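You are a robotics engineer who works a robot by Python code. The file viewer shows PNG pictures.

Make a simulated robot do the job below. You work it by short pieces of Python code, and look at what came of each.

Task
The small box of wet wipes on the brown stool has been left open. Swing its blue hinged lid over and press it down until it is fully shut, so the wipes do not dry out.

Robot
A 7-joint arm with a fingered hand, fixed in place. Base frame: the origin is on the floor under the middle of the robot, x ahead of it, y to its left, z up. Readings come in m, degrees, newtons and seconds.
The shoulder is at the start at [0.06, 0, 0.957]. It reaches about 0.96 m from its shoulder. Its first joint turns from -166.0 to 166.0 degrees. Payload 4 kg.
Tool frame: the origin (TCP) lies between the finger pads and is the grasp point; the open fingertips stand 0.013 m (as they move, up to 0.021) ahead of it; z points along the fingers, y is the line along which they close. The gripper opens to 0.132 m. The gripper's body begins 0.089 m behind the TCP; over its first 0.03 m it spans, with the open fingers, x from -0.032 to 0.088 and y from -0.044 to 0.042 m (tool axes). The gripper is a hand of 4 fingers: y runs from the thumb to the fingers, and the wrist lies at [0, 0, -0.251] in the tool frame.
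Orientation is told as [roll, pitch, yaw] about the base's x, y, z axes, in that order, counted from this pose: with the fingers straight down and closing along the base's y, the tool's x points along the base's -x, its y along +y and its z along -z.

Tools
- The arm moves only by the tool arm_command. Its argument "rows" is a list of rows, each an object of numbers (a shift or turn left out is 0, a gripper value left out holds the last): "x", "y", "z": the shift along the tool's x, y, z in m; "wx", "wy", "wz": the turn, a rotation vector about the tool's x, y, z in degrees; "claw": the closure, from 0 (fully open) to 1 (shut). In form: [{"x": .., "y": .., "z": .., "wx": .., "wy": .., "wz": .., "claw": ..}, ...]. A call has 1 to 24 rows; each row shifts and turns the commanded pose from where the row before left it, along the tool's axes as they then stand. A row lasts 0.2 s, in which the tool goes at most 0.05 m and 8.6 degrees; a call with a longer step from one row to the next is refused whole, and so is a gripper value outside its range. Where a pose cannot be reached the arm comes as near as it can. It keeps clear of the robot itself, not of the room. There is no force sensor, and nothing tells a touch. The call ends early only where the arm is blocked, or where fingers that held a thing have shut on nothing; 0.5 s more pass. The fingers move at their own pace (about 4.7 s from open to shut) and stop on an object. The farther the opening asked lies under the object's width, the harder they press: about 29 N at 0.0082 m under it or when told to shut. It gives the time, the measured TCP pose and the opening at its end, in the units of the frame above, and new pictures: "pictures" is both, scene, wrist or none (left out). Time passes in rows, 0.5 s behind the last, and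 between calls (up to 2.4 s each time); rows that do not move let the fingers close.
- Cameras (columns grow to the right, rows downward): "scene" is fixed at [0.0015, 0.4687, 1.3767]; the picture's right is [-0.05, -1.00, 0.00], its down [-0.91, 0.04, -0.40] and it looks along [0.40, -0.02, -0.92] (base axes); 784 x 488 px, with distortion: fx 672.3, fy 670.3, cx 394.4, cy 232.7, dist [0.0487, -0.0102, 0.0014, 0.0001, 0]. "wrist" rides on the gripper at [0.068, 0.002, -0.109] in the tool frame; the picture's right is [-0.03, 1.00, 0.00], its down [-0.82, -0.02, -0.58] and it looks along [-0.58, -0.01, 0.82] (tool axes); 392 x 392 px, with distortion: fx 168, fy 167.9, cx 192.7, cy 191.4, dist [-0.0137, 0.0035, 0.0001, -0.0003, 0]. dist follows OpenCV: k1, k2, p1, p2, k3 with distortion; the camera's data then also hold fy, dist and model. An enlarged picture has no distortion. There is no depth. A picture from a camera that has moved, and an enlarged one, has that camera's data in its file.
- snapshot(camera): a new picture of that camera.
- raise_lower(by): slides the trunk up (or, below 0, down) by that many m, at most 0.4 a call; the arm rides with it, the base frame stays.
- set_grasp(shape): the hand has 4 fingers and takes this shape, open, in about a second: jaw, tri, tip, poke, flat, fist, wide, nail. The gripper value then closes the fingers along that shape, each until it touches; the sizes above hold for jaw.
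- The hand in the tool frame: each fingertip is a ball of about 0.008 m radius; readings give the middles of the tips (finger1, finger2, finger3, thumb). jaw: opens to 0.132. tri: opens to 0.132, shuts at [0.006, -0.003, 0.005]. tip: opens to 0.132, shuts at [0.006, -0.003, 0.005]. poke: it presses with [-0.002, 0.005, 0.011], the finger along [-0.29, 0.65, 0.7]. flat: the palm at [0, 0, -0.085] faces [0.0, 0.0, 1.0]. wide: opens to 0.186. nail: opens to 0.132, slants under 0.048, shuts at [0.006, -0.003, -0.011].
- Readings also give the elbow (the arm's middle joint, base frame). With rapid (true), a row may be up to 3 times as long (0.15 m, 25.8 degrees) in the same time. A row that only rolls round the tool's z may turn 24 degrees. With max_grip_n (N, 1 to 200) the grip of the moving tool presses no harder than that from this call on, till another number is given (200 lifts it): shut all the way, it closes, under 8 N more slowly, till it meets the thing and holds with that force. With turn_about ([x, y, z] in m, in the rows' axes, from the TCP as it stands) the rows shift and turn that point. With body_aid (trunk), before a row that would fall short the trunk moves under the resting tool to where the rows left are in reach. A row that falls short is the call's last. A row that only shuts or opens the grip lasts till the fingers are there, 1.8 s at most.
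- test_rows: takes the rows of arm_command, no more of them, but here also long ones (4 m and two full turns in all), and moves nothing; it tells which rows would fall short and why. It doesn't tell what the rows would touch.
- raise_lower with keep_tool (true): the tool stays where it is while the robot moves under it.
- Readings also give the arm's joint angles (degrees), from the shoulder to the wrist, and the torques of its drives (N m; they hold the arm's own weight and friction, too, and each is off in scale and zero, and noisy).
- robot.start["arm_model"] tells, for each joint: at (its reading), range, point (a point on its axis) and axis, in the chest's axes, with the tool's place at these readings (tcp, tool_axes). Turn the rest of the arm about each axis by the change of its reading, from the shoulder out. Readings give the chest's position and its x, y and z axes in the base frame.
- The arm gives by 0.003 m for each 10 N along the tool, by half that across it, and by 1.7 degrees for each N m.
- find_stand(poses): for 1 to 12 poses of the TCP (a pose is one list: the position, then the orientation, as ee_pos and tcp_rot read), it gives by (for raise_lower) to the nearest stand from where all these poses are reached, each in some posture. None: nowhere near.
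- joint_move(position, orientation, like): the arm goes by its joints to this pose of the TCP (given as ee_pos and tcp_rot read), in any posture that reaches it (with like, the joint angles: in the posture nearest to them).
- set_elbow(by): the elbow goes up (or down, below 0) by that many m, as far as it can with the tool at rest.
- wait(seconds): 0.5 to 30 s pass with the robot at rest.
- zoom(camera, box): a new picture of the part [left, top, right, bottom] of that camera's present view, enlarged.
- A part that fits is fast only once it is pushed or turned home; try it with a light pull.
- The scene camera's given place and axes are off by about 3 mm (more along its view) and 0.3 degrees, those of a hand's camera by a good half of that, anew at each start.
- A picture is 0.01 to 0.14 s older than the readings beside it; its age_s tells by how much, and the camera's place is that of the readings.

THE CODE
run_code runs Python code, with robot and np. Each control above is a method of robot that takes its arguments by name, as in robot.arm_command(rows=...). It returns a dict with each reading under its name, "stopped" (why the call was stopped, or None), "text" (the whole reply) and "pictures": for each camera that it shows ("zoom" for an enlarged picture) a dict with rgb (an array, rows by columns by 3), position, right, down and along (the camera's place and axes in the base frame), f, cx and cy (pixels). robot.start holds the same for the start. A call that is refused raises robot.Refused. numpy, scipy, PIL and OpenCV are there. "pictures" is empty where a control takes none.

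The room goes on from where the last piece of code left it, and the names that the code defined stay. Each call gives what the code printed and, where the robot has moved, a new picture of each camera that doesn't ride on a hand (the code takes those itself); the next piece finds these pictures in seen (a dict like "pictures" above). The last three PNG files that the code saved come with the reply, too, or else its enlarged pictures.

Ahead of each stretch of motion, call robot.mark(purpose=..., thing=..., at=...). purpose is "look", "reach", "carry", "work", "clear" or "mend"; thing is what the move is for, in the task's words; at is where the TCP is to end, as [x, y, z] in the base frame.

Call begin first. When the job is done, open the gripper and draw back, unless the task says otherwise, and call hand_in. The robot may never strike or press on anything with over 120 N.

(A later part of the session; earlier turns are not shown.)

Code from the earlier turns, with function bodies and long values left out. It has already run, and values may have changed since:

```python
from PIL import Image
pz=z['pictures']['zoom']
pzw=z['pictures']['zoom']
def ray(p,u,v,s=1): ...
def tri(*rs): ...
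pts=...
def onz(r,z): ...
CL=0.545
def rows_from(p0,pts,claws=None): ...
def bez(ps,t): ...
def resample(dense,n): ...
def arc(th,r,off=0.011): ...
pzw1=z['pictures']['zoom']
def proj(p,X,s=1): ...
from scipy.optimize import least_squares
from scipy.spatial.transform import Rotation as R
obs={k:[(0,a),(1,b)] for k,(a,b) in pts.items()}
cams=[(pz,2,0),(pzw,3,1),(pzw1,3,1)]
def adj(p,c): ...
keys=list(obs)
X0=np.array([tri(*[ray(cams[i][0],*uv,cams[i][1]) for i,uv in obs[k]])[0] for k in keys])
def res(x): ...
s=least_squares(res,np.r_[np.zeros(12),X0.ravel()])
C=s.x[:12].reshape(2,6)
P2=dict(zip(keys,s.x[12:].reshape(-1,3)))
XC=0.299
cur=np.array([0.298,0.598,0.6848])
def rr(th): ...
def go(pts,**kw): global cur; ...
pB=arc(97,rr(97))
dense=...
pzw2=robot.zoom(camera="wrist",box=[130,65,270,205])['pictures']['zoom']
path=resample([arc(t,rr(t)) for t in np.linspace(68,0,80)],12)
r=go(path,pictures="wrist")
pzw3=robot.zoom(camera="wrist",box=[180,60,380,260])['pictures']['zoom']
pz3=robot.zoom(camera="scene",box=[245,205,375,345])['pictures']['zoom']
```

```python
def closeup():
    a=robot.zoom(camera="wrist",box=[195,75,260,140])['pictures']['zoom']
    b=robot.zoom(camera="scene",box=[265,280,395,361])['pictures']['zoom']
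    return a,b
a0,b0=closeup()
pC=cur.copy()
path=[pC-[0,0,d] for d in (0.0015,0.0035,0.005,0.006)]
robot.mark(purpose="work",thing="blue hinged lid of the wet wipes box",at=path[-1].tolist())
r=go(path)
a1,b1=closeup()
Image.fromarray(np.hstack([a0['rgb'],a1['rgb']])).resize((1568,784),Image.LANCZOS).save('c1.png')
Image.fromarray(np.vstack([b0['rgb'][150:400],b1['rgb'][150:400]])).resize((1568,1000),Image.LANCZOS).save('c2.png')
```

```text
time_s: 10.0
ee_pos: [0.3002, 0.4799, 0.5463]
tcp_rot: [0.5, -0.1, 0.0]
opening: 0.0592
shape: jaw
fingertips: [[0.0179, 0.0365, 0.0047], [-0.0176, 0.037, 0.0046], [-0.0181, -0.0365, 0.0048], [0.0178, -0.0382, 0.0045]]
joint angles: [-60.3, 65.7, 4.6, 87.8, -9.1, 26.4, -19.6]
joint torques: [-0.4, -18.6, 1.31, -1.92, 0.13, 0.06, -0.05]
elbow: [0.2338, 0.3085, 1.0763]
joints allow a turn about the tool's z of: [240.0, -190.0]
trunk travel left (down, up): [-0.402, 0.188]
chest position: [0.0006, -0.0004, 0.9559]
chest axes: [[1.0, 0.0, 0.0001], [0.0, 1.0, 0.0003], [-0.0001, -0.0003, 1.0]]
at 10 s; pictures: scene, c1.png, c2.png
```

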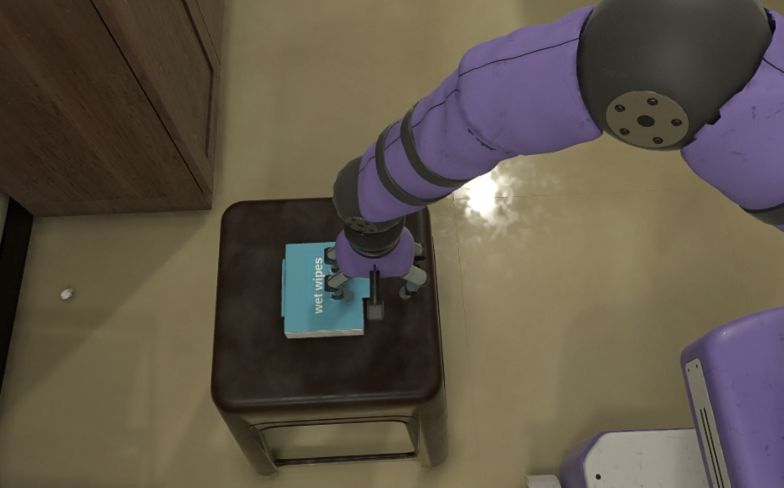

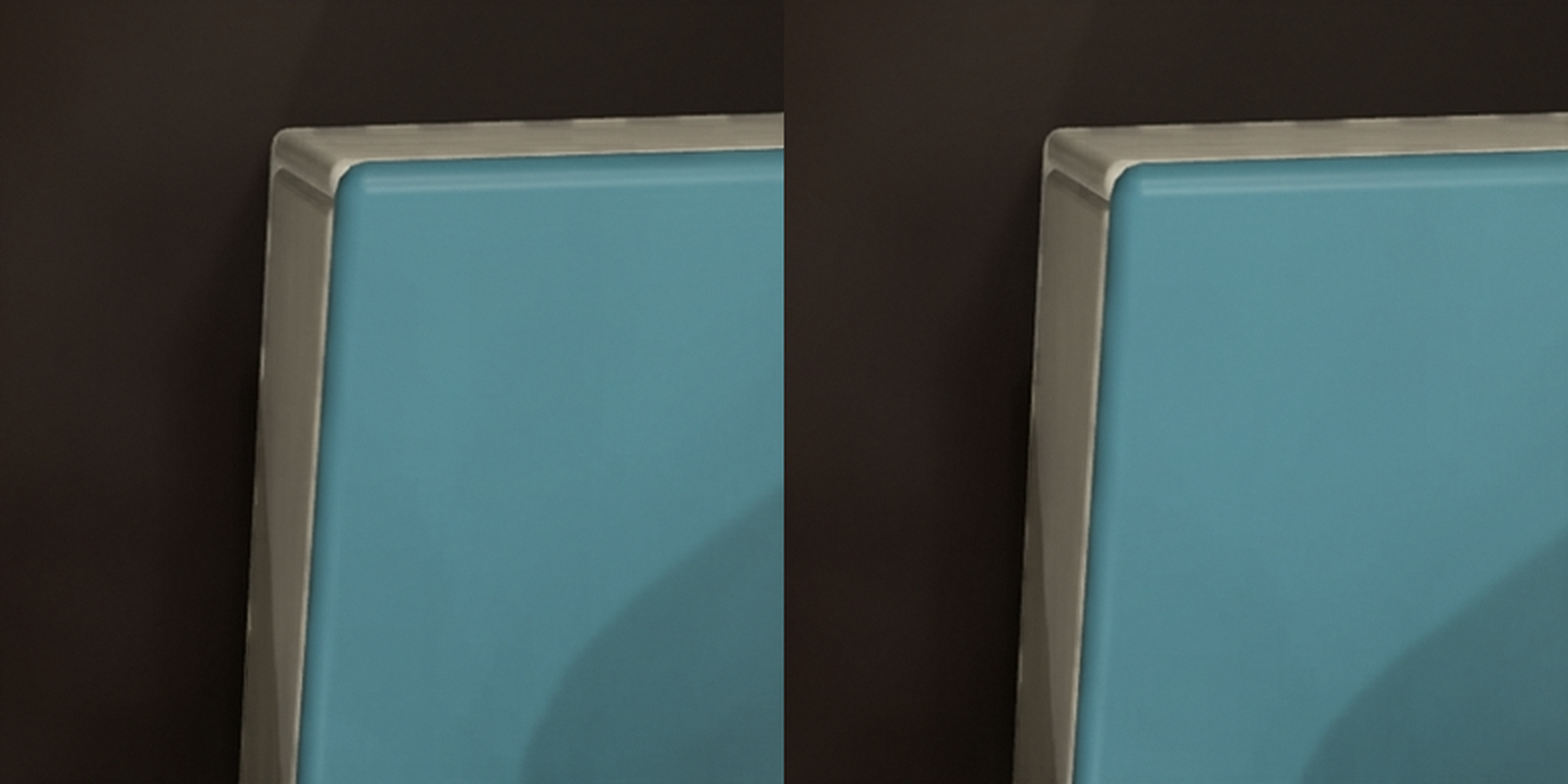

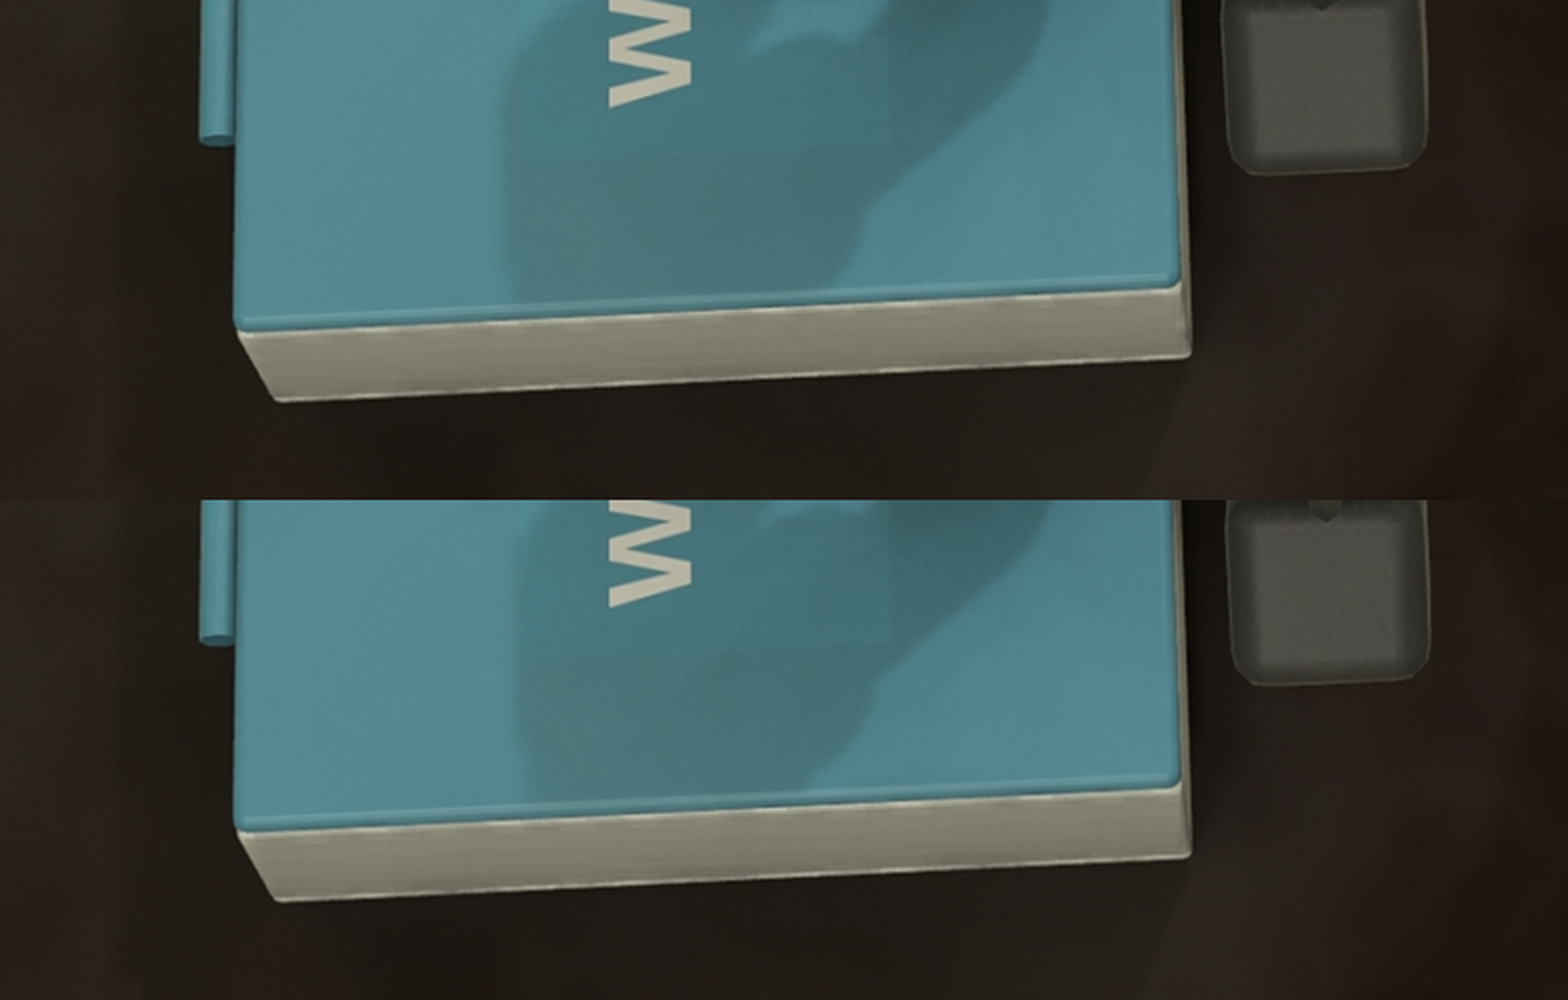

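```python
def edgefit(b):
    im=b['rgb'].astype(float);us=np.arange(145,580);e1=[];e2=[]
    for u in us:
        v0=int(315-(u-122)*22/463)
        c=im[v0-8:v0+9,u-1:u+2,0].mean(1);g=np.clip(np.diff(c),0,None)**2
        e1.append(v0-8+0.5+(g*np.arange(len(g))).sum()/g.sum())
        c=im[v0+28:v0+46,u-1:u+2,0].mean(1);g=np.clip(-np.diff(c),0,None)**2
        e2.append(v0+28+0.5+(g*np.arange(len(g))).sum()/g.sum())
    f1=np.polyfit(us,e1,1);f2=np.polyfit(us,e2,1)
    q=adj(b,C[0])
    B=[onz(ray(q,u,np.polyval(f2,u)),0.504) for u in(140,590)]
    n=np.cross(B[1]-B[0],[0,0,1]);L=[]
    for u in(125,585):
        o,d=ray(q,u,np.polyval(f1,u));L.append(o+d*((B[0]-o)@n)/(d@n))
    print(f1,f2,np.round(L,4),'lid angle',np.degrees(np.arctan2(L[1][2]-L[0][2],L[0][1]-L[1][1])))
edgefit(b0);edgefit(b1)
```

```text
[-4.79023358e-02  3.21480588e+02] [-4.85876883e-02  3.57476242e+02] [[0.2375 0.6007 0.5332]
 [0.2374 0.502  0.533 ]] lid angle -0.11551917958725393
[-4.77934066e-02  3.21465356e+02] [-4.85072833e-02  3.57461882e+02] [[0.2375 0.6007 0.5332]
 [0.2374 0.502  0.533 ]] lid angle -0.12161342307412211
at 10 s; pictures: none, as the robot has not moved
```

```python
pE=np.array([0.275,0.39,0.68])
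path=resample([bez([cur,cur+[0,0,0.08],pE],t) for t in np.linspace(0,1,60)],13)
robot.mark(purpose="clear",thing="blue hinged lid of the wet wipes box",at=pE.tolist())
r=go(path,claws=[CL,CL]+list(np.linspace(CL,0,11)[1:])+[0],pictures="wrist")
b2=robot.zoom(camera="scene",box=[265,280,395,361])['pictures']['zoom'];edgefit(b2)
pw=r['pictures']['wrist'];u,v=proj(pw,[0.295,0.55,0.525])
a2=robot.zoom(camera="wrist",box=[int(u-65),int(v-65),int(u+65),int(v+65)])['pictures']['zoom']
Image.fromarray(a2['rgb']).resize((1176,1176),Image.LANCZOS).save('e1.png')
pz4=robot.zoom(camera="scene",box=[245,205,375,345])['pictures']['zoom']
Image.fromarray(pz4['rgb']).resize((1568,976),Image.LANCZOS).save('e2.png')
```

```text
time_s: 13.1
ee_pos: [0.2748, 0.3902, 0.6802]
tcp_rot: [0.0, 0.1, 0.0]
opening: 0.1321
shape: jaw
fingertips: [[0.0184, 0.0742, 0.0056], [-0.0178, 0.0745, 0.0062], [-0.0184, -0.075, 0.006], [0.0181, -0.0745, 0.0058]]
joint angles: [-56.2, 40.7, 6.3, 113.8, -9.3, 26.0, -20.7]
joint torques: [-0.17, -17.35, 0.87, -3.63, 0.07, 0.17, -0.05]
elbow: [0.2076, 0.225, 1.2115]
joints allow a turn about the tool's z of: [250.0, -200.0]
trunk travel left (down, up): [-0.402, 0.188]
chest position: [0.0007, -0.0001, 0.9558]
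chest axes: [[1.0, 0.0, -0.0001], [0.0, 1.0, -0.0001], [0.0001, 0.0001, 1.0]]
[-4.77611590e-02  3.21481834e+02] [-4.85826164e-02  3.57469142e+02] [[0.2375 0.6007 0.5332]
 [0.2374 0.502  0.5329]] lid angle -0.14429842598752063
at 13 s; pictures: scene, e1.png, e2.png
```

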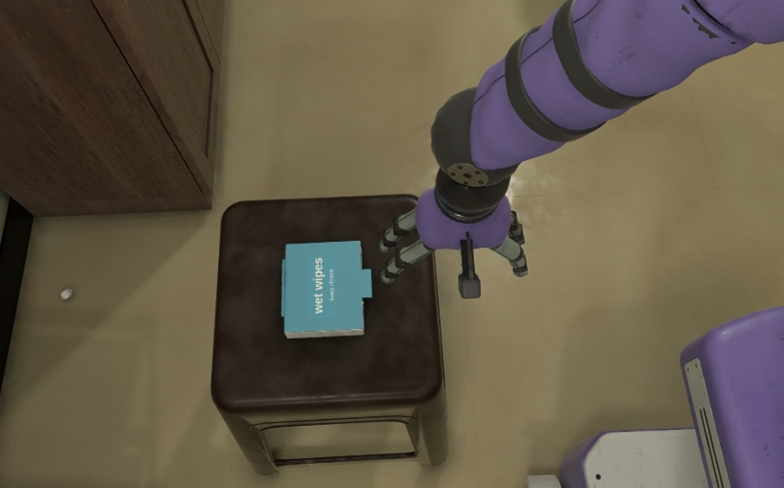

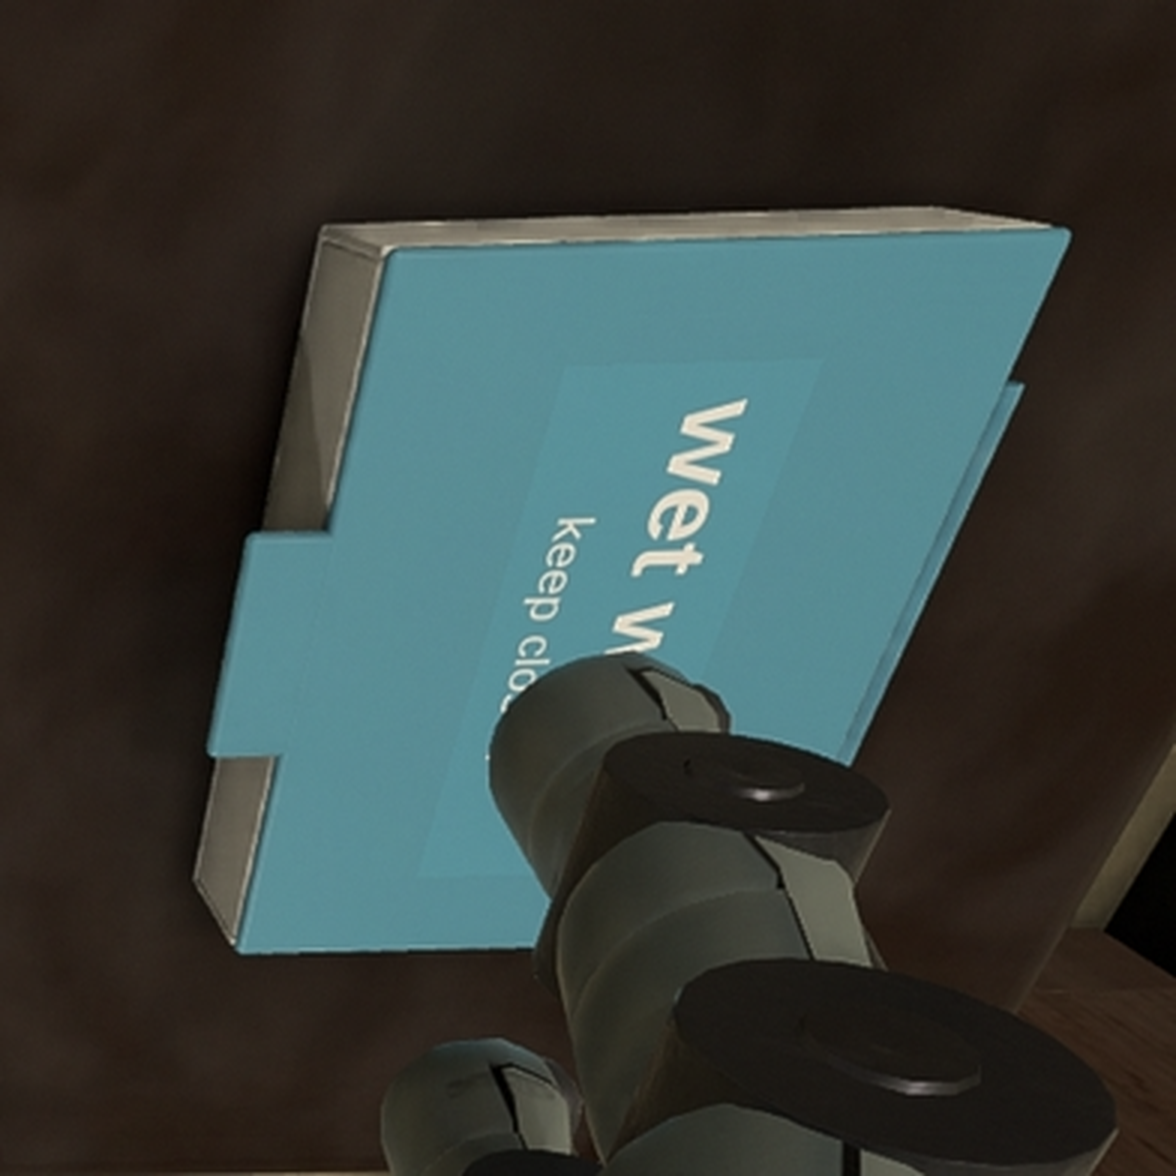

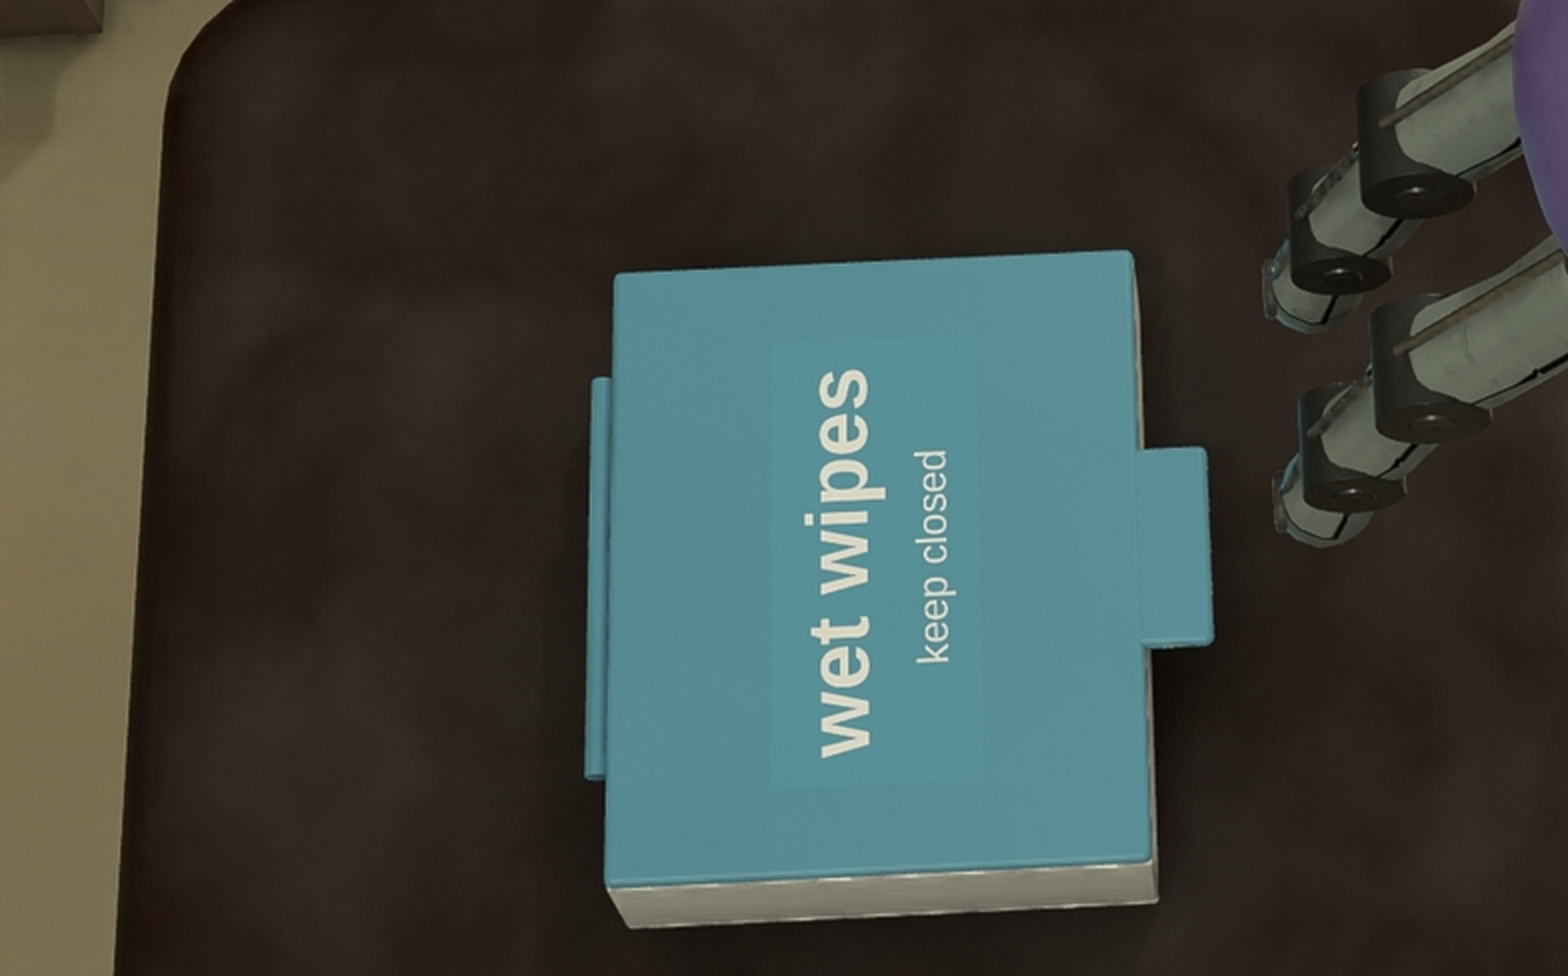

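Request:
hand_in()

```text
Handed in.
```

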